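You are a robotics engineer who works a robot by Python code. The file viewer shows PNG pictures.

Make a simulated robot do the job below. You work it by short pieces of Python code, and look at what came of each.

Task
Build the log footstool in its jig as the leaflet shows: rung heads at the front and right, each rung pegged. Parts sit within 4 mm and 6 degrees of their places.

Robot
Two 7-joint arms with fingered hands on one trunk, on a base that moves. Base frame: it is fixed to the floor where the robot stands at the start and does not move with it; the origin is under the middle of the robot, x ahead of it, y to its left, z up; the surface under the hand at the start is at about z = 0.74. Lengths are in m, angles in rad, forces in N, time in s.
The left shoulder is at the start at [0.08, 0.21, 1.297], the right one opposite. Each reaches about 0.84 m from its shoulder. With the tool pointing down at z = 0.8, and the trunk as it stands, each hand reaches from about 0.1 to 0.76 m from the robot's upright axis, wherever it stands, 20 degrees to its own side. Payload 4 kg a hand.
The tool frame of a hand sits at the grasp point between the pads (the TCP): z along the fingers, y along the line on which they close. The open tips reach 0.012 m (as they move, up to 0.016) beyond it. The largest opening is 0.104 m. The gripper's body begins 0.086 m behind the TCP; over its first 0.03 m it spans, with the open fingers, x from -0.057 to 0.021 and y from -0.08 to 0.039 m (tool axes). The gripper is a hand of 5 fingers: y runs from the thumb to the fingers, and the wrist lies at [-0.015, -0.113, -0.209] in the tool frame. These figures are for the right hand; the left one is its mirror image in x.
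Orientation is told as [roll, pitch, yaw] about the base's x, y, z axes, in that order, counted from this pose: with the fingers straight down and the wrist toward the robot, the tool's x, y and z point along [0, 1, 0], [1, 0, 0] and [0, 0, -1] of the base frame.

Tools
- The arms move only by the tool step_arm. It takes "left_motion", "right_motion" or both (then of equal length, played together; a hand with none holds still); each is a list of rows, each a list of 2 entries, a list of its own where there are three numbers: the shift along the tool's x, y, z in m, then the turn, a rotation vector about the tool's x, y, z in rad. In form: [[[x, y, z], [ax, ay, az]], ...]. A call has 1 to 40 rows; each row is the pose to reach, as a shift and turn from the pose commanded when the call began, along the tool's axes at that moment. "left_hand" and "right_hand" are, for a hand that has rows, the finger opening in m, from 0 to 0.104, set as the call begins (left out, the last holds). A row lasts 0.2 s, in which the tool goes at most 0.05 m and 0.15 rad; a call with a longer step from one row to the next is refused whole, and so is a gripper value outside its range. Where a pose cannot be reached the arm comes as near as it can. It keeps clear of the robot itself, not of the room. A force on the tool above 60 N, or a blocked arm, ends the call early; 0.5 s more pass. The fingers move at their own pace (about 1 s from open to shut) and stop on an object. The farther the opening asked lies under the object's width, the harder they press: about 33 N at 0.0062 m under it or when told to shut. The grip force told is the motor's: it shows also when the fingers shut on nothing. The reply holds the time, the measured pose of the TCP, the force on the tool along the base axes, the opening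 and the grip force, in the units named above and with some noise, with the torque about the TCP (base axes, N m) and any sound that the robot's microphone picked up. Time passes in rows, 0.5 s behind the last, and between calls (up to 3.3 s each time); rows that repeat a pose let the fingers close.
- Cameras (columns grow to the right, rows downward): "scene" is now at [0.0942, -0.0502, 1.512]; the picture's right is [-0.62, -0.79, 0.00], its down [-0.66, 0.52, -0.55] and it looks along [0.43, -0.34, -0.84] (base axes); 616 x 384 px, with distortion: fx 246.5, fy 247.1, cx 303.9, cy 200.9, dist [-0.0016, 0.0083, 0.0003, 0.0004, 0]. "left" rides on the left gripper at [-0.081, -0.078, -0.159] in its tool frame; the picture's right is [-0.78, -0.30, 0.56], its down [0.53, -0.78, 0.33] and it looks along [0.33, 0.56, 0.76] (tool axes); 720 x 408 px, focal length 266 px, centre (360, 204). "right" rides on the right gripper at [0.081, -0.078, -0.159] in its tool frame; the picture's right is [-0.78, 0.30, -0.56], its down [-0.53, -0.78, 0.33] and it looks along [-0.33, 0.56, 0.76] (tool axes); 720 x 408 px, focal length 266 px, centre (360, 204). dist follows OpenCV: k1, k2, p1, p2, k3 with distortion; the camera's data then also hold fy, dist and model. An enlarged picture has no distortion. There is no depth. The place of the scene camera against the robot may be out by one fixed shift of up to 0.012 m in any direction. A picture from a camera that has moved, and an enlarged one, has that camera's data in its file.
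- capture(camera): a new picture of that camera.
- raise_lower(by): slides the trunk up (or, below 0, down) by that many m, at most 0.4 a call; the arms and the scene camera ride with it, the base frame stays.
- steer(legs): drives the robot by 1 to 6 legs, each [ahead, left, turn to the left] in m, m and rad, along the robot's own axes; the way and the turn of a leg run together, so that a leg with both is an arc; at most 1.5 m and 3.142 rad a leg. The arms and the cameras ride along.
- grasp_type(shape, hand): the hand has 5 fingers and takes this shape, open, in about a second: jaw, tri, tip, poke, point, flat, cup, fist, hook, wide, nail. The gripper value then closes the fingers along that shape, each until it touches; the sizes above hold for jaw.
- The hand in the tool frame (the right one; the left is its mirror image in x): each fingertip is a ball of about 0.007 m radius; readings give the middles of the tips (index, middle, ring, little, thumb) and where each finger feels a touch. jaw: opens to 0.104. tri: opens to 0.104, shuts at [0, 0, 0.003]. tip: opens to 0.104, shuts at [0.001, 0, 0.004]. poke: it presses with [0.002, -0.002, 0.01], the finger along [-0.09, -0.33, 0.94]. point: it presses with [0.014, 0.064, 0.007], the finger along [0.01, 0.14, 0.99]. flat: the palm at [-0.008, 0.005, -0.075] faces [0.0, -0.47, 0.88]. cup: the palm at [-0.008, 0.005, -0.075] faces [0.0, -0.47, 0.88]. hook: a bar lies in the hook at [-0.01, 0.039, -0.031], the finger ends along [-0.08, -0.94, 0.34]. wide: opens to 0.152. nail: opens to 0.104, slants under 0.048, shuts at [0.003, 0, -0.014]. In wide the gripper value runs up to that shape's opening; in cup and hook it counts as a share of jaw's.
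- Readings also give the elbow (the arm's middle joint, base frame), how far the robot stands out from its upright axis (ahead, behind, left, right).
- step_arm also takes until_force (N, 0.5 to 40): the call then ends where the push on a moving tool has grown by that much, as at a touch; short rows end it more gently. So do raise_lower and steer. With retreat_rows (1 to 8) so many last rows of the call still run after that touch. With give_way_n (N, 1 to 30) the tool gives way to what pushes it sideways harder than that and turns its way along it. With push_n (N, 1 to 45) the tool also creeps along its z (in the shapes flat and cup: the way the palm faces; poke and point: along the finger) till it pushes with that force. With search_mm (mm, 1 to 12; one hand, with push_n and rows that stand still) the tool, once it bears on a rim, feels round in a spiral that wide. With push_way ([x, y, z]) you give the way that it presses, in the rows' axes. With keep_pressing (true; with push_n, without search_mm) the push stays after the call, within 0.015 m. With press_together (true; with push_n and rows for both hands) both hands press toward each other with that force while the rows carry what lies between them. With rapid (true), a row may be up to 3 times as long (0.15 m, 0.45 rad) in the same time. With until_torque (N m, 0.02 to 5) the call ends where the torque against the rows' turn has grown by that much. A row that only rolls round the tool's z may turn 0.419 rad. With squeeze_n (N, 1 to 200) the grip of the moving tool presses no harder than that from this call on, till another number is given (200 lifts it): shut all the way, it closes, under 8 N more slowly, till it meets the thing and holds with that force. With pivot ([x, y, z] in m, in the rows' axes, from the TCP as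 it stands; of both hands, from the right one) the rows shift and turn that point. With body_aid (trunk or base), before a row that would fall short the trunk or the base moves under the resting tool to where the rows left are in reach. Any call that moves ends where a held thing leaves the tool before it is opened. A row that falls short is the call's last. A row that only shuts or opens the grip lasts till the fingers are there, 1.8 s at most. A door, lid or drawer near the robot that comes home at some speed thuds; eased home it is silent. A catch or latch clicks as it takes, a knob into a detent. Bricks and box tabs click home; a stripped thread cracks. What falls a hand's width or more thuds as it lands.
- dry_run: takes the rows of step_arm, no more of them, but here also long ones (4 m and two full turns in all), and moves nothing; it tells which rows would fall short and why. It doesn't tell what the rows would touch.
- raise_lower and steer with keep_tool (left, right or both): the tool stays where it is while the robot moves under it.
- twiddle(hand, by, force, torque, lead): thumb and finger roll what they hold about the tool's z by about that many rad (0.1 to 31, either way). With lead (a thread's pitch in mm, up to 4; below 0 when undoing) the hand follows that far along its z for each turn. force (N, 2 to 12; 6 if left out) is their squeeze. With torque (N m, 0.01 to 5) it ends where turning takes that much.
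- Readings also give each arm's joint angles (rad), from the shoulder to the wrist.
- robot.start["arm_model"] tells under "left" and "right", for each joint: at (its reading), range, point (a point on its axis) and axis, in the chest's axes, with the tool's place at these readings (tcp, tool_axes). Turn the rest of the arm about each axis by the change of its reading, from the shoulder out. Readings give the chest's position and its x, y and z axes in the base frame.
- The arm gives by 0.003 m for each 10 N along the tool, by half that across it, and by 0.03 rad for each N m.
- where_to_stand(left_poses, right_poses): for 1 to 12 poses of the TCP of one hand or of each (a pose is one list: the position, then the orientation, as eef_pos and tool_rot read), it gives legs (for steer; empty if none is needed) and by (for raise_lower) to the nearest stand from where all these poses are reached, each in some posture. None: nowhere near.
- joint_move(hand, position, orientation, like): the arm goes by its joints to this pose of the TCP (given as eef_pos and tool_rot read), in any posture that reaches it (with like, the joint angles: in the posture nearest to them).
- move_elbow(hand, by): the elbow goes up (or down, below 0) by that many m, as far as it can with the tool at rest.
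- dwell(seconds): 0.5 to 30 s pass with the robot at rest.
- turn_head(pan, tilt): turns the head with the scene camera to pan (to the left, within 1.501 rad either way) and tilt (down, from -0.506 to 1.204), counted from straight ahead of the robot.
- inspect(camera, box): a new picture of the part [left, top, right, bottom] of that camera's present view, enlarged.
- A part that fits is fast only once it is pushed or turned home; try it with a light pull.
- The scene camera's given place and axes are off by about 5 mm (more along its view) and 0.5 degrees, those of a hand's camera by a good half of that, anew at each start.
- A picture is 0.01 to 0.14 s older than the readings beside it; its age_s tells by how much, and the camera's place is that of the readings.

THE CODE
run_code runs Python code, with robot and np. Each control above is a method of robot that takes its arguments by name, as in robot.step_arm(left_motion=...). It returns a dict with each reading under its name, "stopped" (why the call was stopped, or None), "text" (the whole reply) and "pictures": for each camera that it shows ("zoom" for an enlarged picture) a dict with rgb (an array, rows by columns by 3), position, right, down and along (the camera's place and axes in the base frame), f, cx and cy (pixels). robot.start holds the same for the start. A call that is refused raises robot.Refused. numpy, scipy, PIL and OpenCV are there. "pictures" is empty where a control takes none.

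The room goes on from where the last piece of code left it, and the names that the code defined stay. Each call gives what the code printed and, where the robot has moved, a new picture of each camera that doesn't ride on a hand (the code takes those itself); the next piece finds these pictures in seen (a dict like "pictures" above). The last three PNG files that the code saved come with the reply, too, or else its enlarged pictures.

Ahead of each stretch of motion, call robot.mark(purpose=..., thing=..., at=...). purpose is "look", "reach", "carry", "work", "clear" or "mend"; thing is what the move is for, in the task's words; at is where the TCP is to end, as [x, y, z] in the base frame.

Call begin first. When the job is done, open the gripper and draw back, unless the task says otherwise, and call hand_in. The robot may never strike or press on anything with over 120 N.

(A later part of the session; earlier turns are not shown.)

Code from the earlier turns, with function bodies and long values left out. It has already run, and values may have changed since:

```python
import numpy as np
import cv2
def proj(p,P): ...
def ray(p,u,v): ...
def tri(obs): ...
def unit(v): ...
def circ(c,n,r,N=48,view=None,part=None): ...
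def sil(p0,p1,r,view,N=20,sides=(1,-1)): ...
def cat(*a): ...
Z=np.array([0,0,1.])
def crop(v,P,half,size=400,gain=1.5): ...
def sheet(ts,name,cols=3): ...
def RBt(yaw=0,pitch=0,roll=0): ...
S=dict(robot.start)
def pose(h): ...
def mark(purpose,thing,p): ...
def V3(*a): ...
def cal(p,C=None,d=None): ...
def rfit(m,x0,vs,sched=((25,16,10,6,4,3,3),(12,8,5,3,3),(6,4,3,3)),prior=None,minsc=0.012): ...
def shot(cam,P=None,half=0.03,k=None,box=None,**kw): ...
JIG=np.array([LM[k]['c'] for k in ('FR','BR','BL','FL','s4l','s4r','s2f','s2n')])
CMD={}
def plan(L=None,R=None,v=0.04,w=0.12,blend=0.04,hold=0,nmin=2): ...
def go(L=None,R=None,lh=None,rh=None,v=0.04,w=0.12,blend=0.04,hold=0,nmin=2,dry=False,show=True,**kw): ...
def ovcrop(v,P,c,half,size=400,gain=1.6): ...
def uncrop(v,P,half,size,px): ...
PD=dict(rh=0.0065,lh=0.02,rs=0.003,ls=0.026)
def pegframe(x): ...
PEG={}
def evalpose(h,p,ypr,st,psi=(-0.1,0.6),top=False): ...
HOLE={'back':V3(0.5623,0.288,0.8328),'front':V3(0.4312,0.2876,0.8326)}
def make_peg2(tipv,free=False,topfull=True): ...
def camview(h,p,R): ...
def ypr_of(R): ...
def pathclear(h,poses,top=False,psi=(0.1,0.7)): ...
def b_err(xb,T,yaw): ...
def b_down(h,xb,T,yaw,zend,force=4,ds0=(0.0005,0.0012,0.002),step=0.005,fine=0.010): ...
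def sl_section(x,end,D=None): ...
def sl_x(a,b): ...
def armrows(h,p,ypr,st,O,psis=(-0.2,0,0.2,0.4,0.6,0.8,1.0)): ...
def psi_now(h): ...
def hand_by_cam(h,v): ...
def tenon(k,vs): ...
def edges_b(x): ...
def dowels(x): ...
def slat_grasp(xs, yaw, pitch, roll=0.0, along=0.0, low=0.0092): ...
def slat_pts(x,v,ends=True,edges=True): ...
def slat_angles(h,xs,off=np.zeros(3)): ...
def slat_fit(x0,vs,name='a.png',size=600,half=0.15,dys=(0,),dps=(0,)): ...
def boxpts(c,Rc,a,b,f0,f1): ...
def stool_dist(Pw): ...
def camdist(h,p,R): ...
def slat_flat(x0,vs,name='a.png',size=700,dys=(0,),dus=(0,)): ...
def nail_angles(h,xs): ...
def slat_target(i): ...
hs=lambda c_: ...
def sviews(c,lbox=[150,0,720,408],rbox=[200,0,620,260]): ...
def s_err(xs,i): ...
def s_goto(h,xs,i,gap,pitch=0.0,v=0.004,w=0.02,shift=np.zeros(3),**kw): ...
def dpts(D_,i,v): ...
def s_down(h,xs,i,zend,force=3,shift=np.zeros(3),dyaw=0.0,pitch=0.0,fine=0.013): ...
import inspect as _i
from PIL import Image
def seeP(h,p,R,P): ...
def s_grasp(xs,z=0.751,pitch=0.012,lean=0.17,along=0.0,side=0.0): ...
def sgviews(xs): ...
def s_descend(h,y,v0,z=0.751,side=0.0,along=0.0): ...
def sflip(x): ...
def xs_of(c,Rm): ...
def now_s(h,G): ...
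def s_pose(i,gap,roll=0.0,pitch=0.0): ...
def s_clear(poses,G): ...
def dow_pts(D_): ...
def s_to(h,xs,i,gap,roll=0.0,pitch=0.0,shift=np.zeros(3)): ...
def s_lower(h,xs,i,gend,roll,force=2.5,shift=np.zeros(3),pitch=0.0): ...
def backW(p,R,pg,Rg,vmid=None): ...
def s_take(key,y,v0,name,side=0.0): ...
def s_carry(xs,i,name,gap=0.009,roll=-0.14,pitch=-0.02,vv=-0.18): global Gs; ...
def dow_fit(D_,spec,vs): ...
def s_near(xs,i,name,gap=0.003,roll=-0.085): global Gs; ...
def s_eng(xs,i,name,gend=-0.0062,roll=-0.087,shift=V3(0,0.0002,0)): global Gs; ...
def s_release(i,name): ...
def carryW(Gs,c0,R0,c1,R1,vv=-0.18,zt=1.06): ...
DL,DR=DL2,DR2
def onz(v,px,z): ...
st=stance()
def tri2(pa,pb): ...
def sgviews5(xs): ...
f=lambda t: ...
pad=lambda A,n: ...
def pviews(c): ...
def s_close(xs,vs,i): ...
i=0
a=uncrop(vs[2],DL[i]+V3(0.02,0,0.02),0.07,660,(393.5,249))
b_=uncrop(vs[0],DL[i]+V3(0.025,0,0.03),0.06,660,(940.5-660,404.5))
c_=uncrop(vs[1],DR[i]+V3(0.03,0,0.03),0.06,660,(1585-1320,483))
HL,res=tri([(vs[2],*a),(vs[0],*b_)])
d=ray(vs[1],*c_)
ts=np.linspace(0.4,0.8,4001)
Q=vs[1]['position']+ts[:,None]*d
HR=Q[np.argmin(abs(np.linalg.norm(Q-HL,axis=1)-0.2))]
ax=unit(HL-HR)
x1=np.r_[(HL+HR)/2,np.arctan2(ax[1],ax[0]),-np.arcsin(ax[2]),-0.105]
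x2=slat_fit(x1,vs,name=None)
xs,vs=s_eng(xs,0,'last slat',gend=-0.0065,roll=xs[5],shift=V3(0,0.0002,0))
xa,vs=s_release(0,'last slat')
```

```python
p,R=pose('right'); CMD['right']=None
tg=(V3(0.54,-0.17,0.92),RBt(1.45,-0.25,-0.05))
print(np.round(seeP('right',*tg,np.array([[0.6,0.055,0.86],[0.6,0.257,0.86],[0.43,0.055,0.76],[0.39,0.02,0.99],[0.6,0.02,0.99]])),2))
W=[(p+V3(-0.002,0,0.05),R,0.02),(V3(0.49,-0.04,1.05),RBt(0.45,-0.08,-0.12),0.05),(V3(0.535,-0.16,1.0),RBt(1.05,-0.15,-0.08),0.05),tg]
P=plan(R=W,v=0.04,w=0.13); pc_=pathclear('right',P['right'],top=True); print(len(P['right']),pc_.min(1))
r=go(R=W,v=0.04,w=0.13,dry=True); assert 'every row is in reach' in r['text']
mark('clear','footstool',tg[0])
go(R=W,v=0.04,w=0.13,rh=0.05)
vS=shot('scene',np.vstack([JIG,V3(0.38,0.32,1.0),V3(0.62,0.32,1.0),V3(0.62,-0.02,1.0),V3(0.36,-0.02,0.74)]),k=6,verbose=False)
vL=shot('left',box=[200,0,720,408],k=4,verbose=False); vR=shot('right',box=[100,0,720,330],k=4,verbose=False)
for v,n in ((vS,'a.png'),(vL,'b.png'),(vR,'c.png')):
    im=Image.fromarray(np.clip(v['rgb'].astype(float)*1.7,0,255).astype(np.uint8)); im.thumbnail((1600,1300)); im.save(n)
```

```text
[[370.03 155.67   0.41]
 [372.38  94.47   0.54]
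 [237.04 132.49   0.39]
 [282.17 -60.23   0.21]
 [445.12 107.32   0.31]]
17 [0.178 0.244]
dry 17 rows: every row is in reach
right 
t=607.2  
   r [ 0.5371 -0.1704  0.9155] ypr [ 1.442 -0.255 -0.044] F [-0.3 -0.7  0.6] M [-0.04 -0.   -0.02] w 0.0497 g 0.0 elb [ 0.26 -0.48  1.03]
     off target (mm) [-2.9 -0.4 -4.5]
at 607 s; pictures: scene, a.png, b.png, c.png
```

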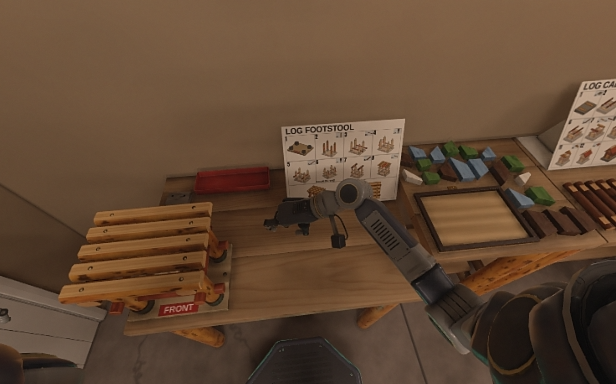

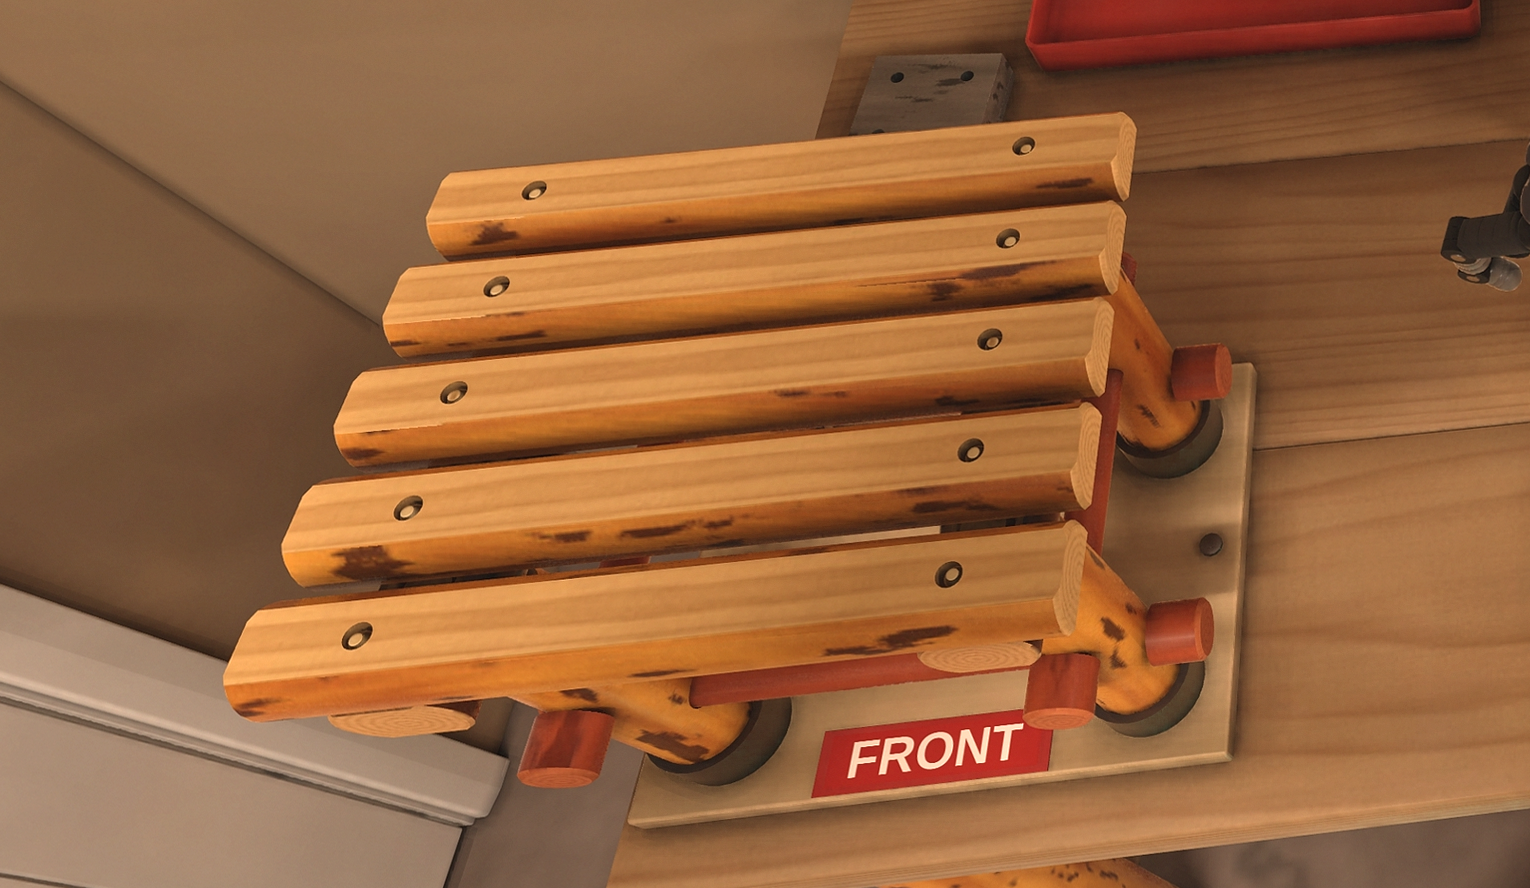

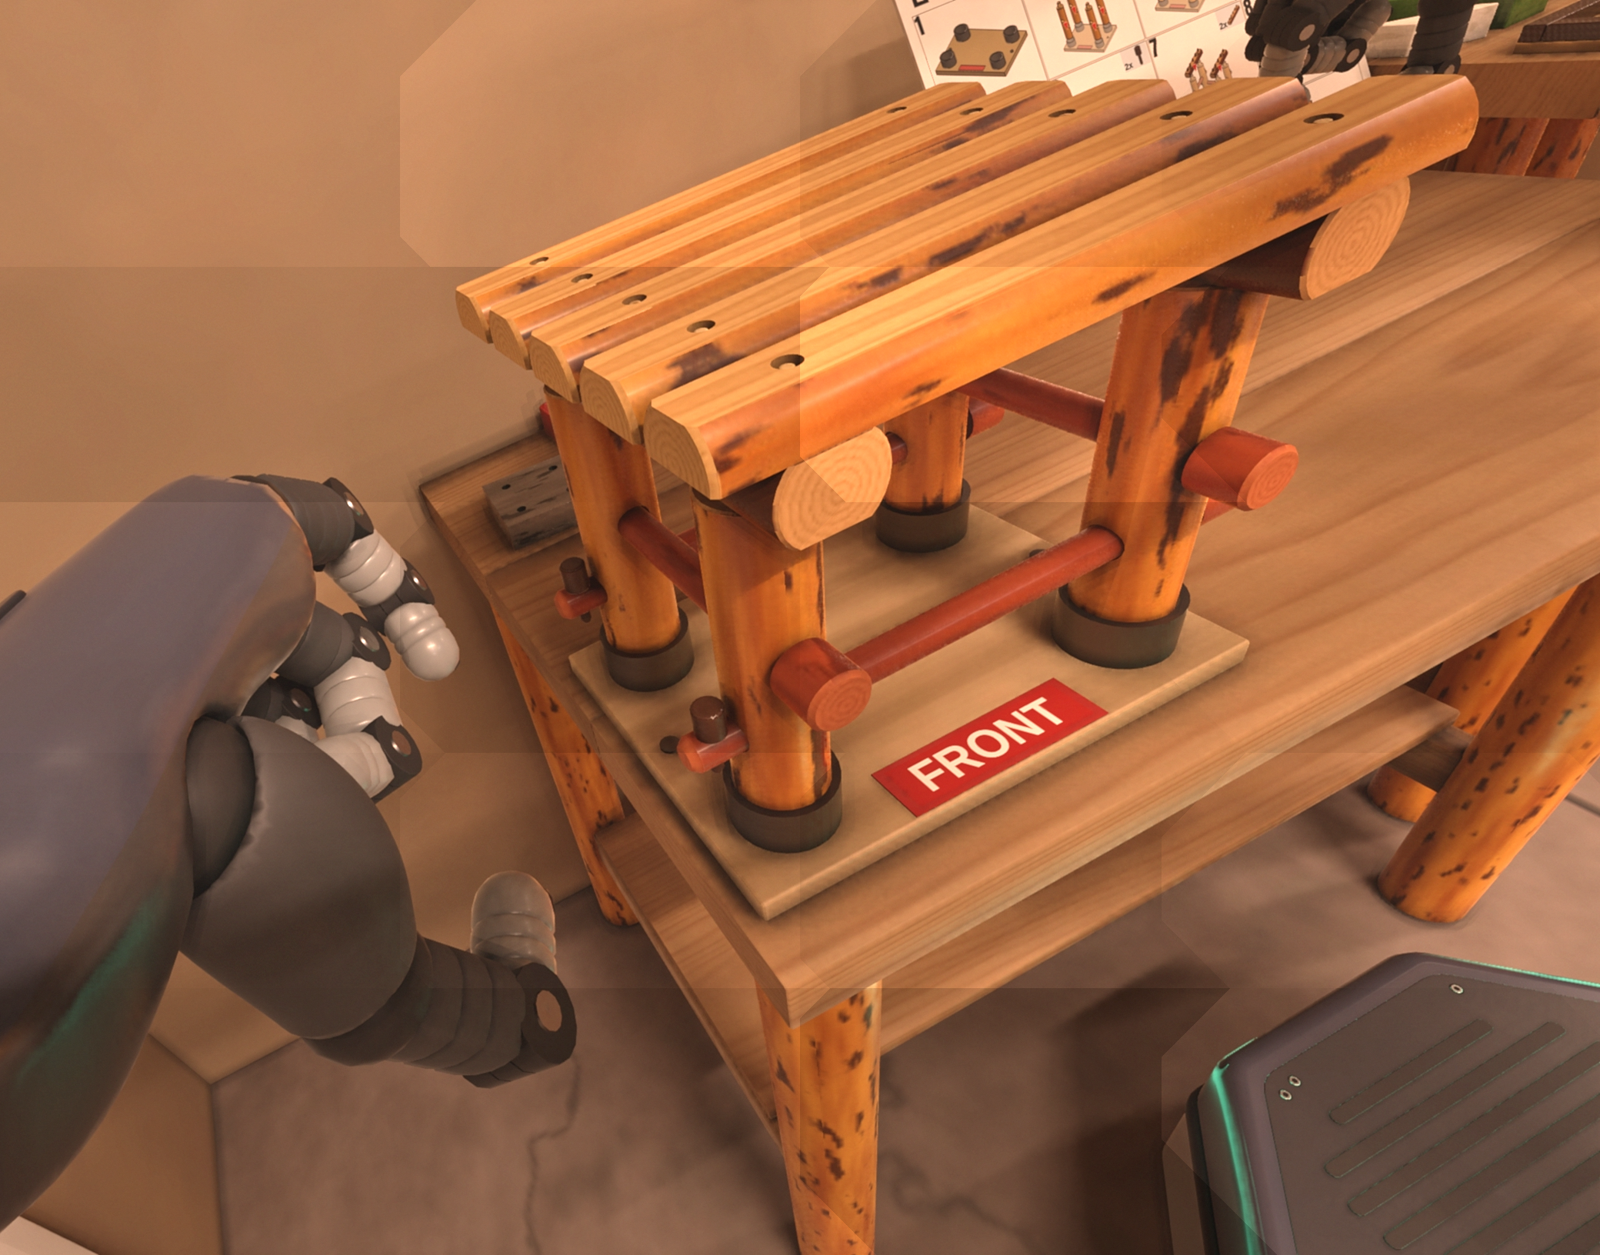

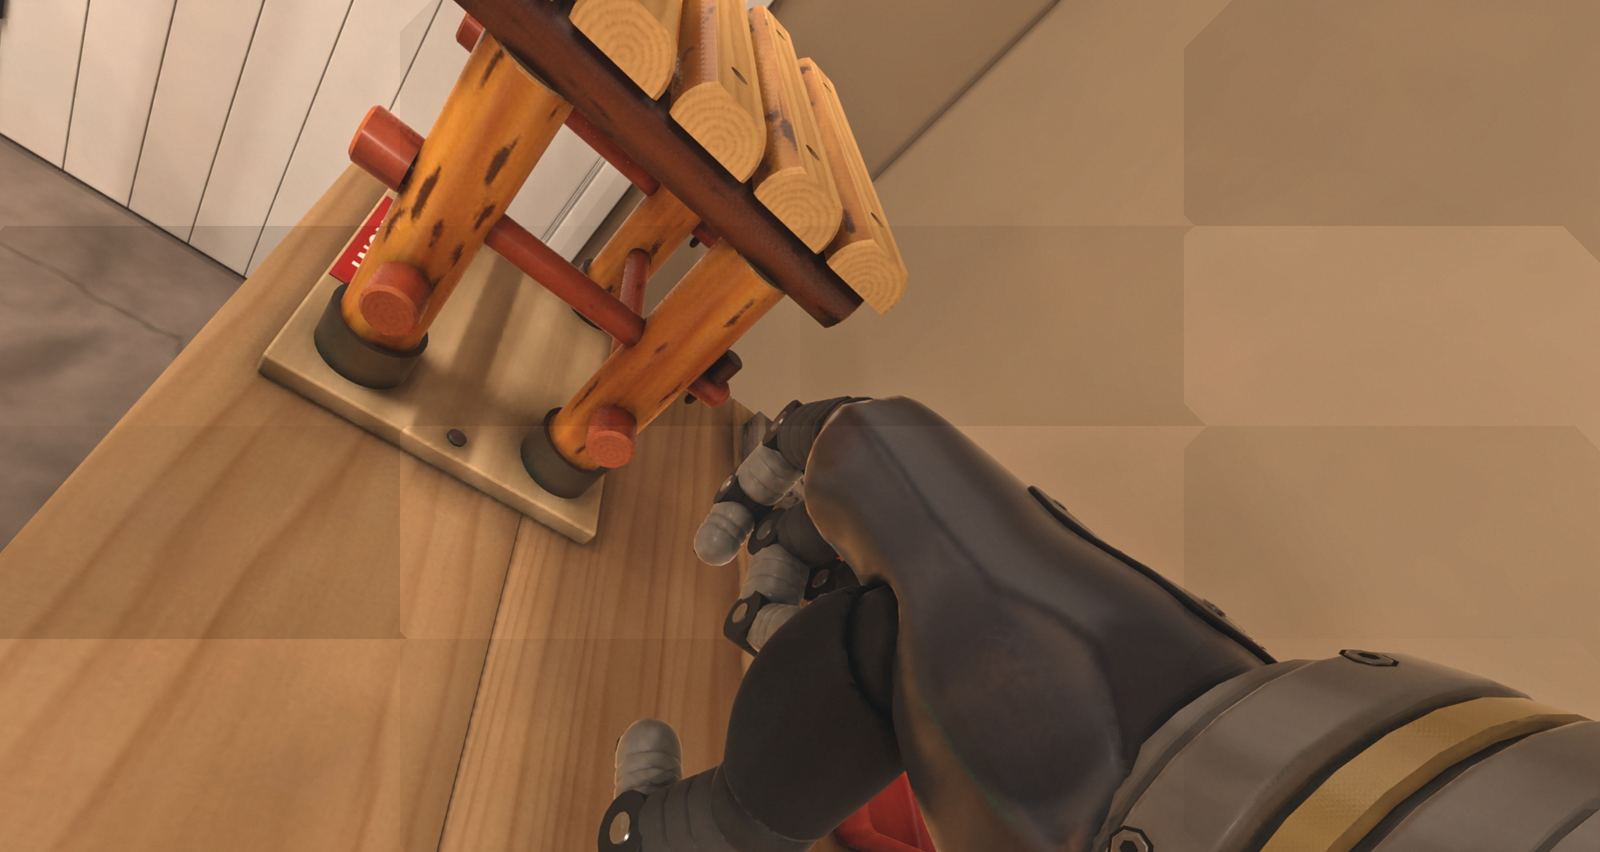

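```python
for i in range(5):
    x1=np.r_[slat_target(i)[0]+Z*0.9963,slat_target(i)[1],0,0]; slat_fit(x1,[vS,vL],name=None)
print(HOLE)
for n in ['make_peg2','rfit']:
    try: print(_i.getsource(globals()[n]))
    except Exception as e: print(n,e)
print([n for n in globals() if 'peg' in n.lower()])
vL6=shot('left',box=[330,120,600,300],k=6,verbose=False); vR6=shot('right',box=[200,0,460,230],k=6,verbose=False)
H=list(HOLE.values()) if isinstance(HOLE,dict) else list(HOLE)
ims=[]
for h_ in H:
    h_=np.array(h_[:3],float); v=vL6 if h_[1]>0.275 else vR6
    axp=np.array([h_+Z*t for t in np.linspace(-0.03,0.035,27)])
    ims.append(ovcrop(v,axp,h_,0.035,480,2.4))
sheet(ims,'a.png',4)
```

```text
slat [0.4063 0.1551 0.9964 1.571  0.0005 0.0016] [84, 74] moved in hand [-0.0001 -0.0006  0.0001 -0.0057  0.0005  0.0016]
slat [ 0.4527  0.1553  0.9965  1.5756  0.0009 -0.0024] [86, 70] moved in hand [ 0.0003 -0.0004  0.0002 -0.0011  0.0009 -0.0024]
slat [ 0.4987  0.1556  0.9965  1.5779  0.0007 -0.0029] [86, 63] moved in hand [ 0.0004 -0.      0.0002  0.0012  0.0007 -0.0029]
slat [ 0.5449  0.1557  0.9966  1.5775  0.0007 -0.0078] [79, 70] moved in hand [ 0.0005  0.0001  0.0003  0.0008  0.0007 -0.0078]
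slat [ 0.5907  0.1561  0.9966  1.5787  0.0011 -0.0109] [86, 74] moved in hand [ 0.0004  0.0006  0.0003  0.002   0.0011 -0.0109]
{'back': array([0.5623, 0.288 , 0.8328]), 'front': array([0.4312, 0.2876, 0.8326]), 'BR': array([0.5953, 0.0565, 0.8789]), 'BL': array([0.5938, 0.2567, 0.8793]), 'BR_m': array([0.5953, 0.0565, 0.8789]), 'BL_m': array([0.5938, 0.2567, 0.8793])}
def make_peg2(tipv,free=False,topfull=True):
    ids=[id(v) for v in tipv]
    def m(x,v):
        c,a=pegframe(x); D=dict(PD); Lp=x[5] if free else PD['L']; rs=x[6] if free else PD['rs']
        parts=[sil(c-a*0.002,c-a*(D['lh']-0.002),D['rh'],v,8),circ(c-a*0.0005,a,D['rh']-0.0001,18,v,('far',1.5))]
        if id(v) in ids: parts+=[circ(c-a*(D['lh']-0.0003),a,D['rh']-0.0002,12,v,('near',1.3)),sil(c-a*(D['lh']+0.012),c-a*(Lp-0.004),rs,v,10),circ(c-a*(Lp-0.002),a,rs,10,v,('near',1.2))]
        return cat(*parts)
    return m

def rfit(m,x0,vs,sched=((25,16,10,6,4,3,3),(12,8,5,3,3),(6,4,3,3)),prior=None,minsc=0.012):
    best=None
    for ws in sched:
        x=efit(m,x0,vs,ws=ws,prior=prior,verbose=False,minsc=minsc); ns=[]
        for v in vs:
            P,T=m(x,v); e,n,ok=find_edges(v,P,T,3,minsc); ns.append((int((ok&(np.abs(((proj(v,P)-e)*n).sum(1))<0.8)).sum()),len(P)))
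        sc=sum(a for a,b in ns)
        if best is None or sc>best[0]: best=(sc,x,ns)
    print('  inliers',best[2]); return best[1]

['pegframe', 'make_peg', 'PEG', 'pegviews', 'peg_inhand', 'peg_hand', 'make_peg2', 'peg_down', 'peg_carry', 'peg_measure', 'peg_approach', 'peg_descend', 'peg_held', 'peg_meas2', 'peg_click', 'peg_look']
at 607 s; pictures: a.png
```

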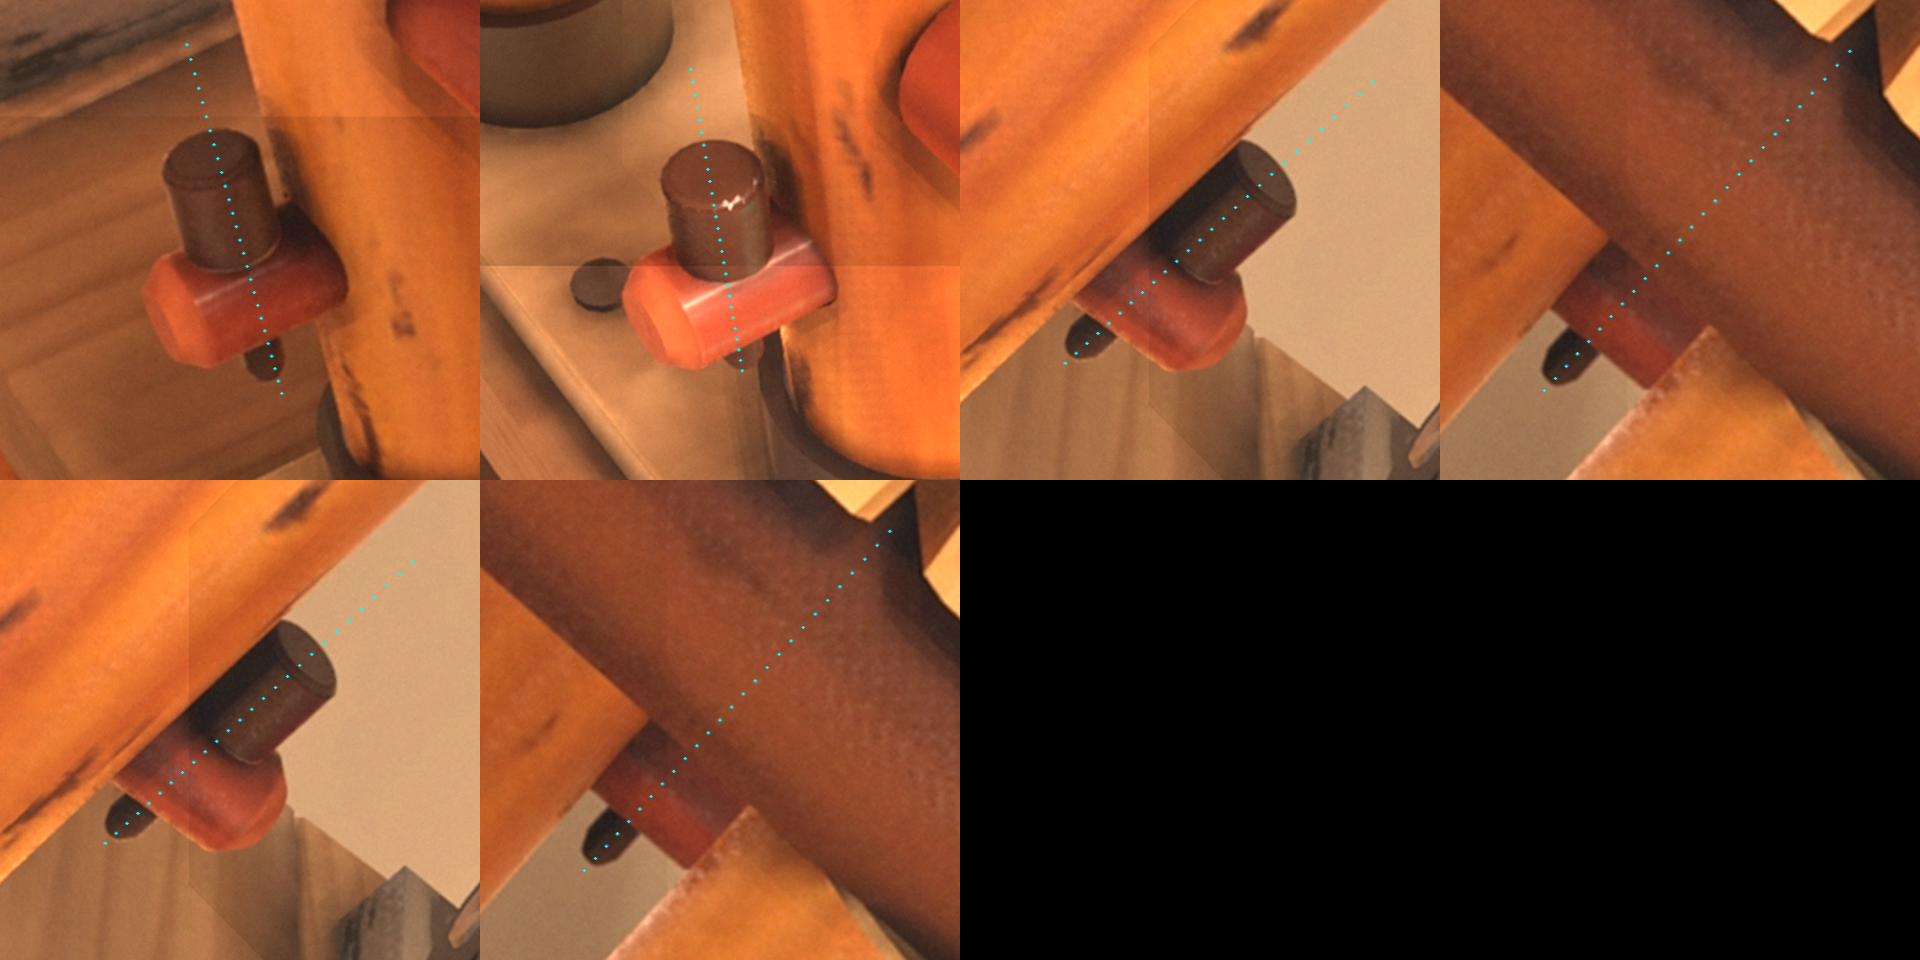

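```python
print(PD); print({k:np.round(v,4) for k,v in PEG.items()} if isinstance(PEG,dict) else PEG)
ims=[]
for k,v in (('back',vL6),('front',vL6),('BR',vR6)):
    m=make_peg2([v]); x0=np.r_[HOLE[k]+Z*(PD['lh']+0.0),0,0]
    best=None
    for dz in (0,0.003,0.006):
        x=rfit(m,x0+np.r_[0,0,dz,0,0],[v],sched=((10,6,4,3,3),),prior=[.002,.002,.002,.1,.1]); print(k,np.round(x,4))
    ims.append(ovcrop(v,m(x,v)[0],HOLE[k],0.03,480,2.4))
sheet(ims,'a.png',3)
z=robot.inspect(camera='scene',box=[278,116,410,212])['pictures']['zoom']['rgb']; Image.fromarray(np.clip(z*1.4,0,255).astype(np.uint8)).save('b.png')
```

```text
{'rh': np.float64(0.006878222673187474), 'lh': np.float64(0.016335455729676613), 'rs': 0.003, 'ls': 0.026, 'L': 0.0425}
{'BLp': array([ 0.8214,  0.2499,  0.7892,  0.0082, -0.0023]), 'BRp': array([ 0.8183,  0.2061,  0.789 , -0.0014, -0.0027]), 'FLp': array([ 0.7779,  0.2534,  0.7887,  0.0073, -0.0024]), 'FRp': array([ 0.7743,  0.2095,  0.789 ,  0.006 , -0.0077]), 'FRp2': array([ 0.775 ,  0.2093,  0.7887,  0.0056, -0.0021]), 'BRp2': array([0.8191, 0.2059, 0.7886, 0.0029, 0.0168])}
  inliers [(53, 76)]
back [ 0.5615  0.2892  0.8492 -0.0055 -0.0279]
  inliers [(51, 76)]
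back [ 0.5605  0.2895  0.8498 -0.0059 -0.0405]
  inliers [(30, 76)]
back [ 0.5616  0.2891  0.8545 -0.0146 -0.0627]
  inliers [(48, 76)]
front [ 0.4284  0.2885  0.8499 -0.0159 -0.0086]
  inliers [(29, 76)]
front [ 0.4302  0.2874  0.8507  0.0043 -0.0502]
  inliers [(25, 76)]
front [0.431  0.2874 0.8545 0.0357 0.0433]
  inliers [(42, 76)]
BR [ 0.595   0.0568  0.8927  0.0593 -0.0237]
  inliers [(26, 76)]
BR [ 0.5956  0.0564  0.8968  0.1443 -0.0714]
  inliers [(18, 76)]
BR [ 0.5951  0.0563  0.9018 -0.0845  0.0198]
at 607 s; pictures: a.png, b.png
```

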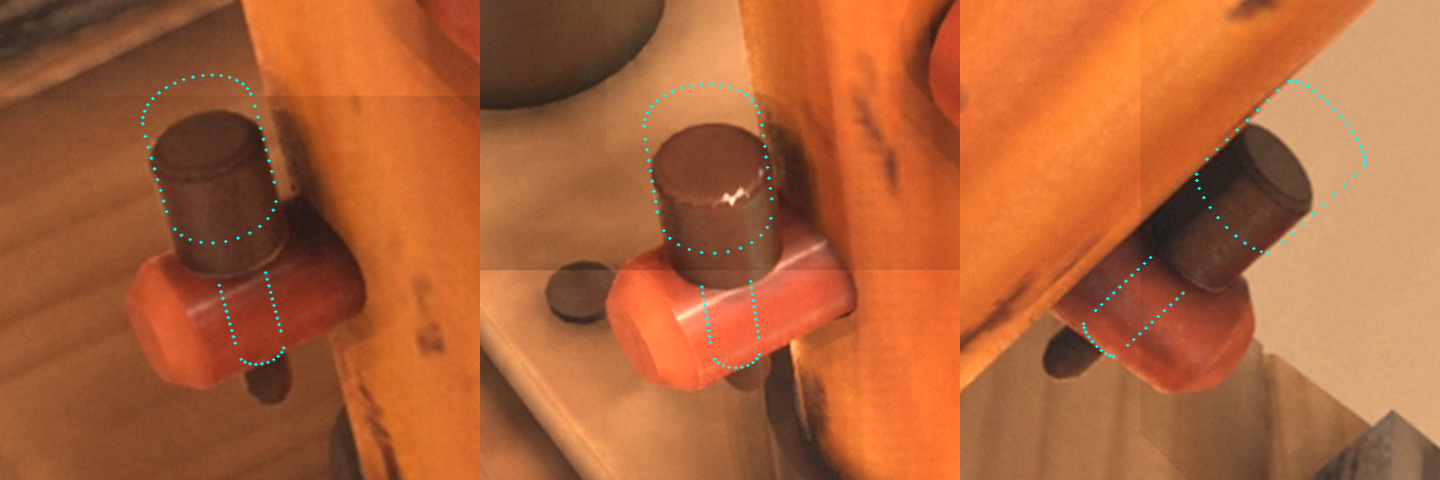

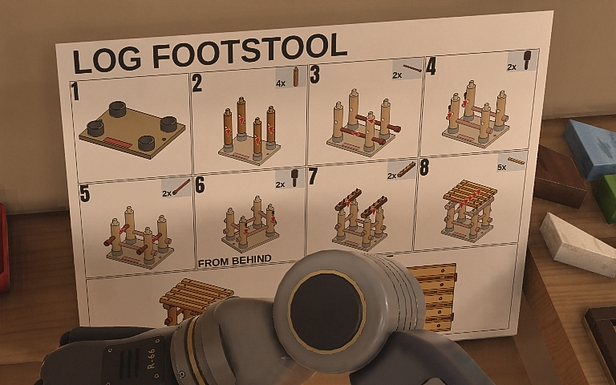

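```python
tg=(V3(0.43,-0.135,0.84),RBt(1.45,-0.45,-0.05)); print(camview('right',*tg)['position'])
print(np.round(seeP('right',*tg,np.array([HOLE['BR'],HOLE['BL'],HOLE['BL']+Z*0.02])),2)); print(evalpose('right',tg[0],ypr_of(tg[1]),st,top=True))
CMD['right']=None
r=go(R=[tg],v=0.035,w=0.1,dry=True); assert 'every row is in reach' in r['text']
mark('look','rear pegs',tg[0])
go(R=[tg],v=0.035,w=0.1)
vR7=shot('right',box=[150,0,480,260],k=6,verbose=False)
ims=[]
for k in ('BR','BL'):
    ims.append(ovcrop(vR7,np.array([HOLE[k]+Z*t for t in np.linspace(-0.03,0.035,27)]),HOLE[k],0.035,640,2.4))
ims.append(crop(vR7,V3(0.5,0.1,0.87),0.2,640,1.8))
sheet(ims,'a.png',3)
```

```text
[ 0.3252 -0.2608  0.9454]
[[446.76 184.15   0.4 ]
 [414.4  128.77   0.55]
 [421.72 121.62   0.55]]
(np.float64(0.9609575851172225), np.float64(1.5454558674897192), np.float64(0.30958424035223886), np.float64(0.9609575851172225))
dry 7 rows: every row is in reach
right 
t=609.1  
   r [ 0.4303 -0.1355  0.8406] ypr [ 1.46  -0.447 -0.054] F [-0.4 -0.8 -0.4] M [ 0.   -0.04 -0.03] w 0.0497 g 0.0 elb [ 0.11 -0.31  1.02]
     off target (mm) [ 0.3 -0.5  0.6]
at 609 s; pictures: scene, a.png
```

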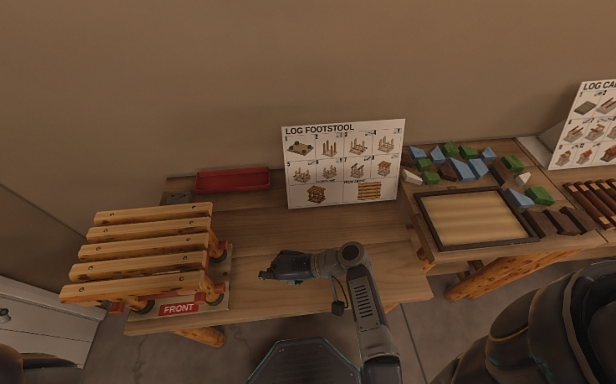

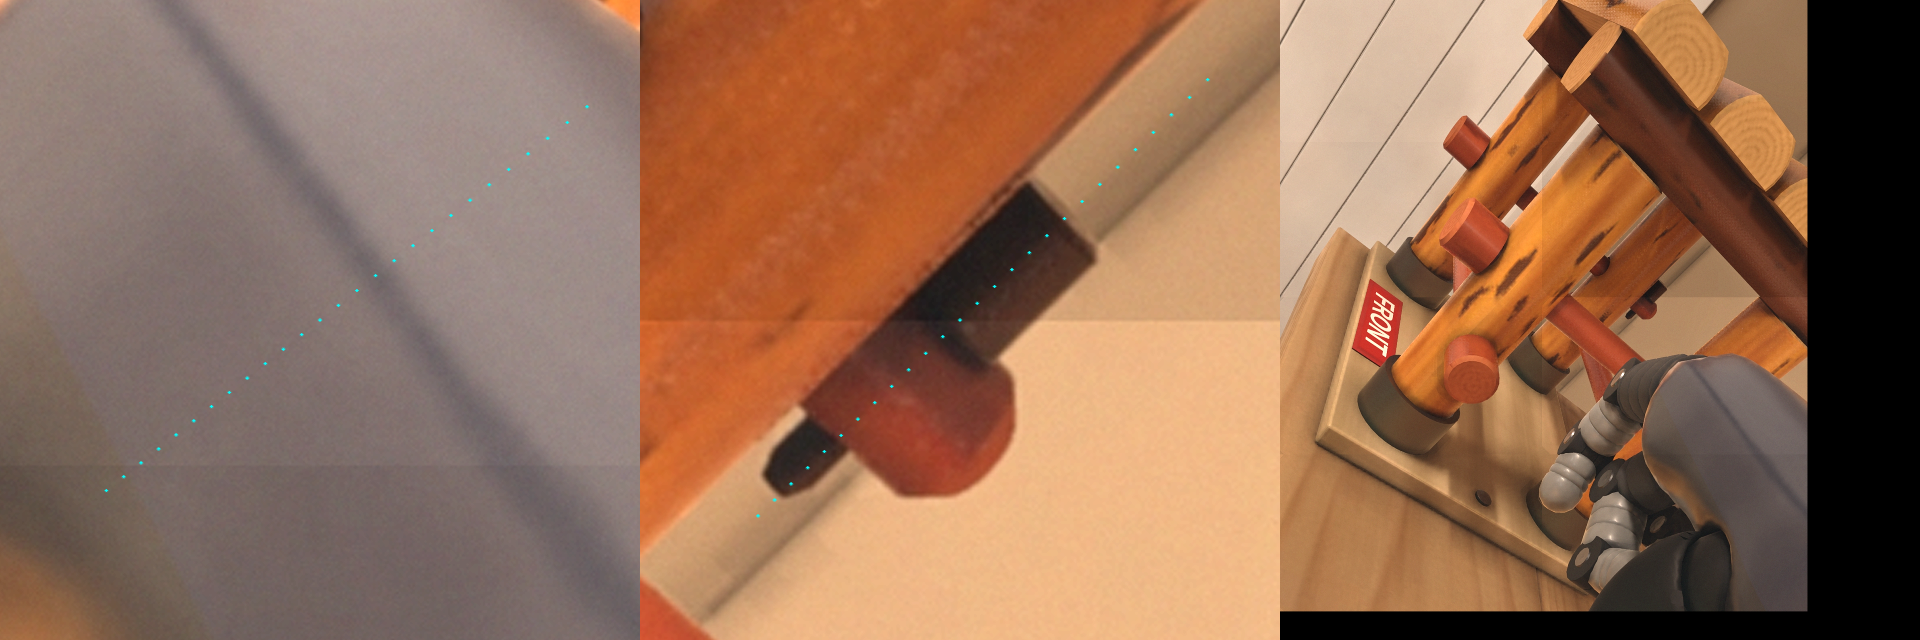

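```python
ims=[]
for k,vv in (('BL',[vR7]),('BR',[vR6])):
    m=make_peg2(vv); x0=np.r_[HOLE[k]+Z*(PD['lh']-0.001),0,0]
    x=rfit(m,x0,vv,sched=((8,6,4,3,3),(5,4,3,3)),prior=[.001,.001,.002,.05,.05]); print(k,np.round(x,4),'tilt deg',np.degrees(np.hypot(x[3],x[4])).round(1))
    ims.append(ovcrop(vv[0],m(x,vv[0])[0],HOLE[k],0.03,520,2.4))
sheet(ims,'a.png',2)
CMD['left']=None; pL,RL=pose('left')
tL=(V3(0.27,0.385,0.94),RBt(-0.1,-0.35,-0.35)); tR=(V3(0.42,-0.25,0.88),RBt(1.2,-0.4,-0.05))
r=go(L=[tL],R=[tR],v=0.03,w=0.1,dry=True); assert 'every row is in reach' in r['text']
mark('clear','footstool',tR[0])
go(L=[tL],R=[tR],v=0.03,w=0.1,lh=0.09,rh=0.09)
vS=shot('scene',np.vstack([JIG,V3(0.38,0.32,1.0),V3(0.62,0.32,1.0),V3(0.62,-0.02,1.0),V3(0.36,-0.02,0.74)]),k=6,verbose=False)
for i in range(5):
    x1=np.r_[slat_target(i)[0]+Z*0.9963,slat_target(i)[1],0,0]; slat_fit(x1,[vS],name=None)
im=Image.fromarray(np.clip(vS['rgb'].astype(float)*1.6,0,255).astype(np.uint8)); im.thumbnail((1300,1000)); im.save('b.png')
z=robot.inspect(camera='scene',box=[278,116,410,212])['pictures']['zoom']['rgb']; Image.fromarray(np.clip(z*1.4,0,255).astype(np.uint8)).save('c.png')
```

```text
inliers [(47, 76)]
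BL [ 0.5925  0.2569  0.8946 -0.0688  0.0355] tilt deg 4.4
  inliers [(41, 76)]
BR [ 0.5949  0.0567  0.8928  0.059  -0.0231] tilt deg 3.6
dry 7 rows: left hand would fall short: row 7 (row 7: joint 1, 6 at its end (1 is at the shoulder); short by 0.005 m and 0.0 rad; another posture of the arm reaches the last pose; with body_aid the robot looks for a place from which the rows are in reach)
left 
Traceback (most recent call last):
  File "code308", line 9, in <module>
    r=go(L=[tL],R=[tR],v=0.03,w=0.1,dry=True); assert 'every row is in reach' in r['text']
                                                      ^^^^^^^^^^^^^^^^^^^^^^^^^^^^^^^^^^^^
AssertionError
at 609 s; pictures: scene, a.png
```

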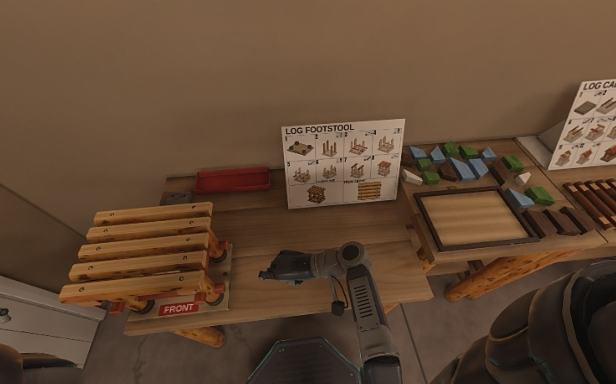

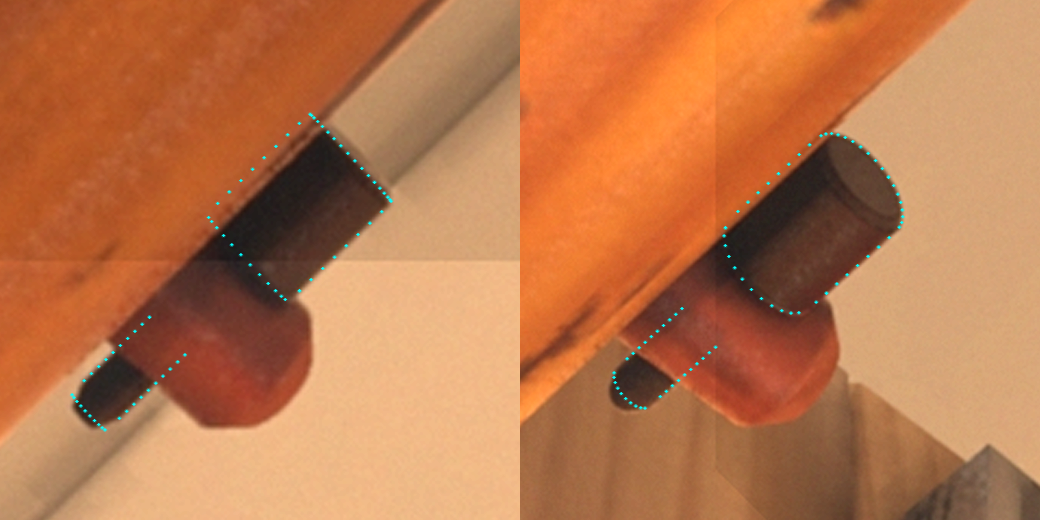

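```python
uv=proj(vR7,HOLE['BL']); b=robot.capture(camera='right')['pictures']['right']; b['cam']='right'; b['S']=dict(S); vc=cal(b); q=proj(vc,HOLE['BL']); print(q)
box=[int(q[0])-24,int(q[1])-24,int(q[0])+24,int(q[1])+24]
fr=[robot.inspect(camera='right',box=box)['pictures']['zoom'] for _ in range(8)]; print(fr[0]['rgb'].shape,fr[0]['f'])
av=np.mean([f_['rgb'].astype(float) for f_ in fr],0)
im=np.clip((av/255)**0.55*255*1.25,0,255).astype(np.uint8); im=Image.fromarray(im); k=1500/max(im.size); im.resize((int(im.size[0]*k),int(im.size[1]*k)),Image.BICUBIC).save('a.png')
c1=crop(vR6,HOLE['BR']+Z*0.008,0.014,800,1.0); c2=crop(vL6,HOLE['back']+Z*0.01,0.014,800,1.0)
sheet([np.clip((c/255.)**0.55*255*1.3,0,255).astype(np.uint8) for c in (c1,c2)],'b.png',2)
```

```text
[414.7922 129.9486]
(408, 720, 3) 2257.2
at 609 s; pictures: a.png, b.png
```

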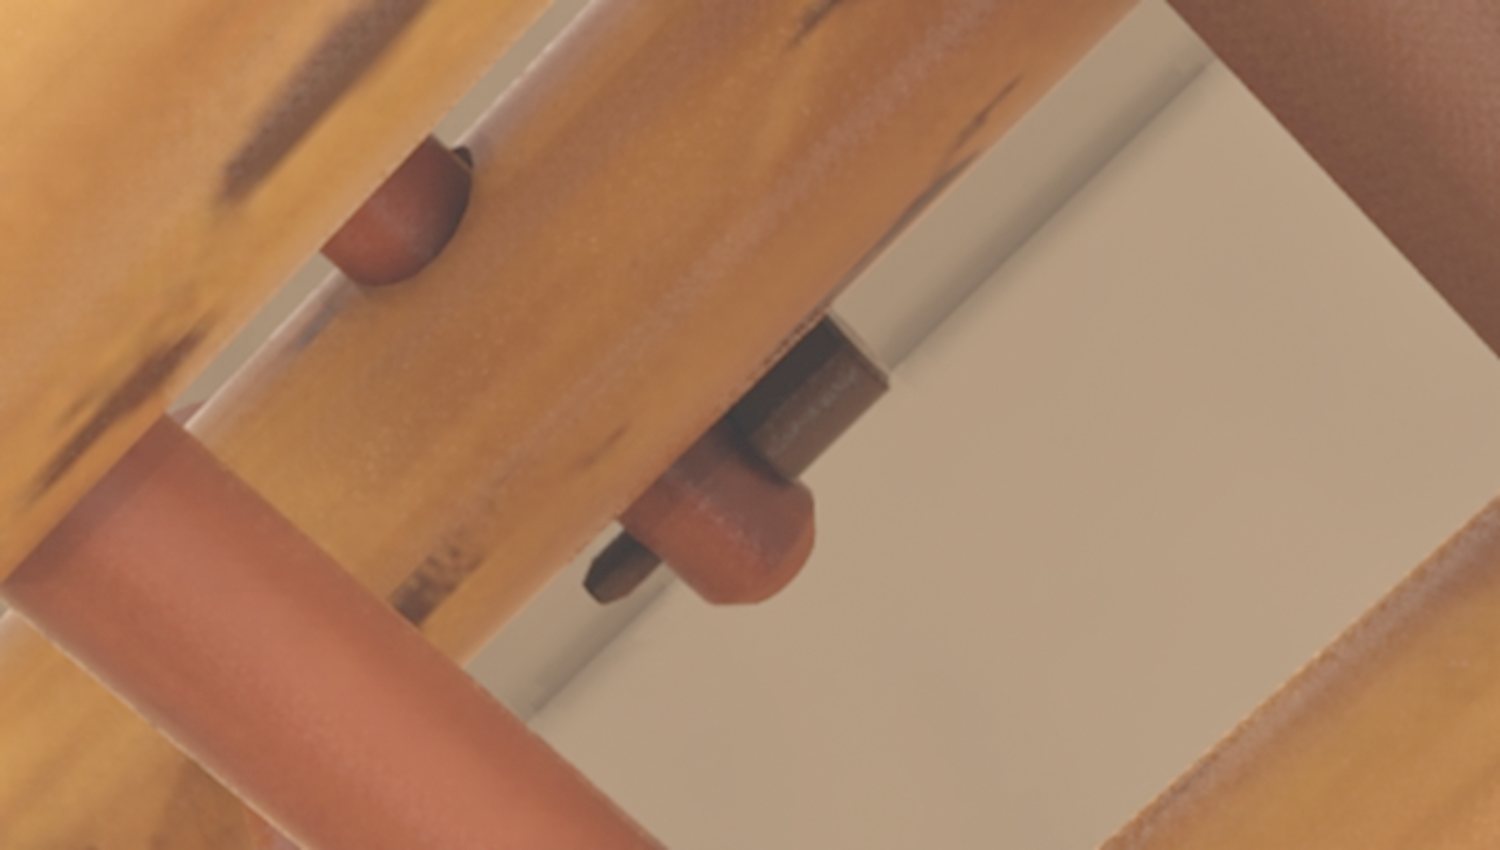

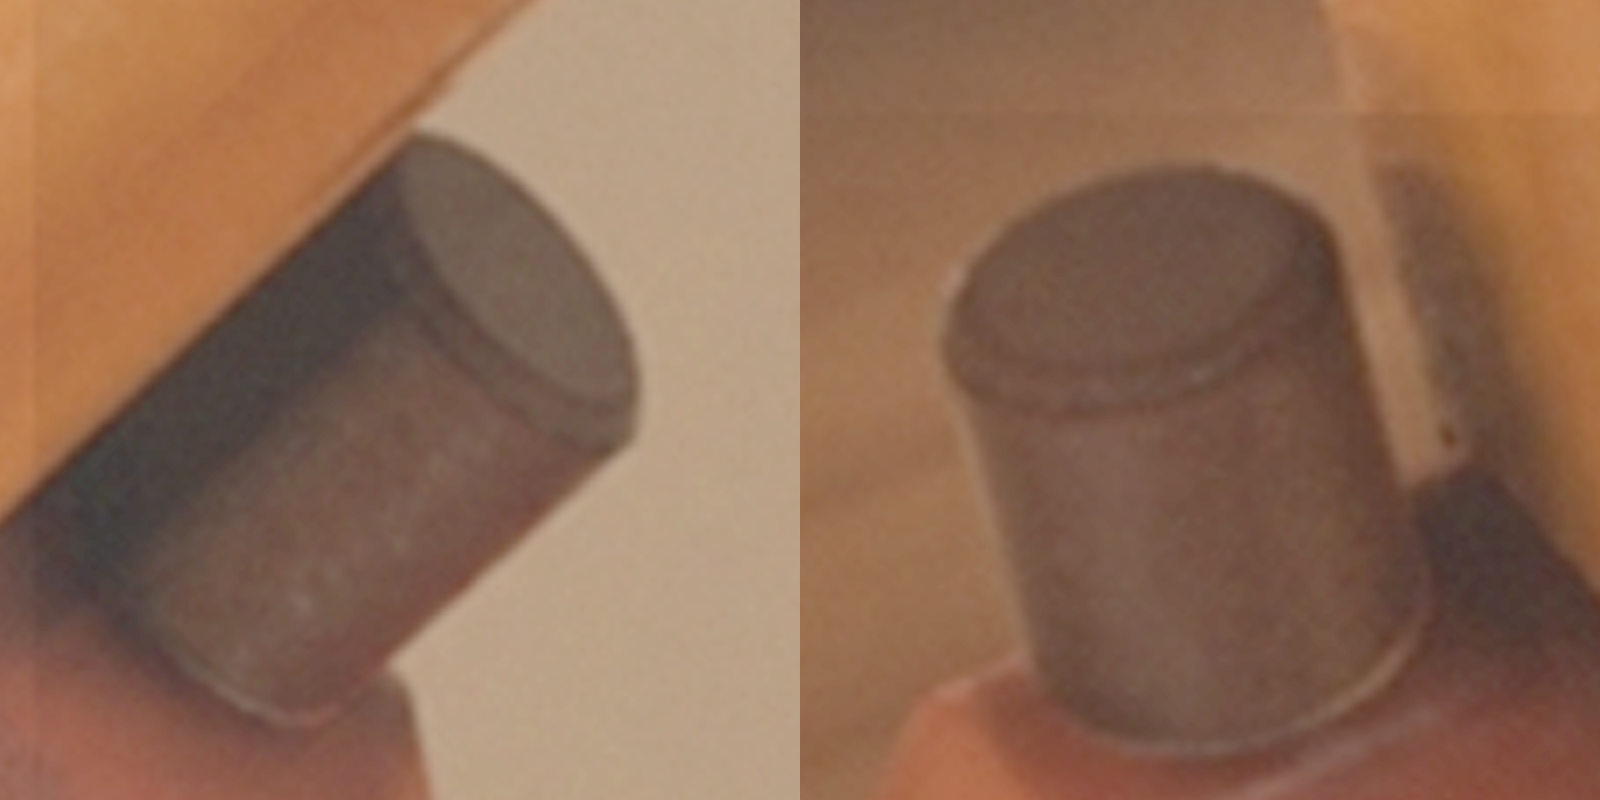

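```python
def topm(x,v):
    c,a=pegframe(x); return cat(circ(c,a,x[5],28),sil(c-a*0.003,c-a*0.014,PD['rh'],v,8))
gam=lambda c: np.clip((c/255.)**0.55*255*1.3,0,255).astype(np.uint8)
ims=[]
for k,v in (('back',vL6),('BR',vR6)):
    x=rfit(topm,np.r_[HOLE[k]+Z*0.0155,0,0,0.0058],[v],sched=((5,4,3,2,2),(3,2,2)),prior=[.001,.001,.001,.06,.06,.0003],minsc=0.004); print(k,np.round(x,4),np.degrees(x[3:5]).round(1))
    ims.append(gam(ovcrop(v,topm(x,v)[0],x[:3]-Z*0.004,0.012,600,1.0)))
d=HOLE['BL']+Z*0.016-vR7['position']; print('BL elevation',np.degrees(np.arcsin(-d[2]/np.linalg.norm(d))))
f0=fr[0]; z0=f0['rgb']; cc=(int(858/1500*720),int(350/1500*720)); sub=av[cc[1]-30:cc[1]+30,cc[0]-30:cc[0]+30]
ims.append(gam(cv2.resize(sub,(600,600),interpolation=cv2.INTER_CUBIC))); print('px/mm',f0['f']*10/np.linalg.norm(d)/1000)
sheet(ims,'a.png',3)
```

```text
inliers [(34, 44)]
back [0.5626 0.2888 0.8486 0.0193 0.0174 0.0063] [1.1 1. ]
  inliers [(33, 44)]
BR [ 0.5947  0.0564  0.8935 -0.035   0.0129  0.0058] [-2.   0.7]
BL elevation 5.258488104487139
px/mm 38.08376106394806
at 609 s; pictures: a.png
```

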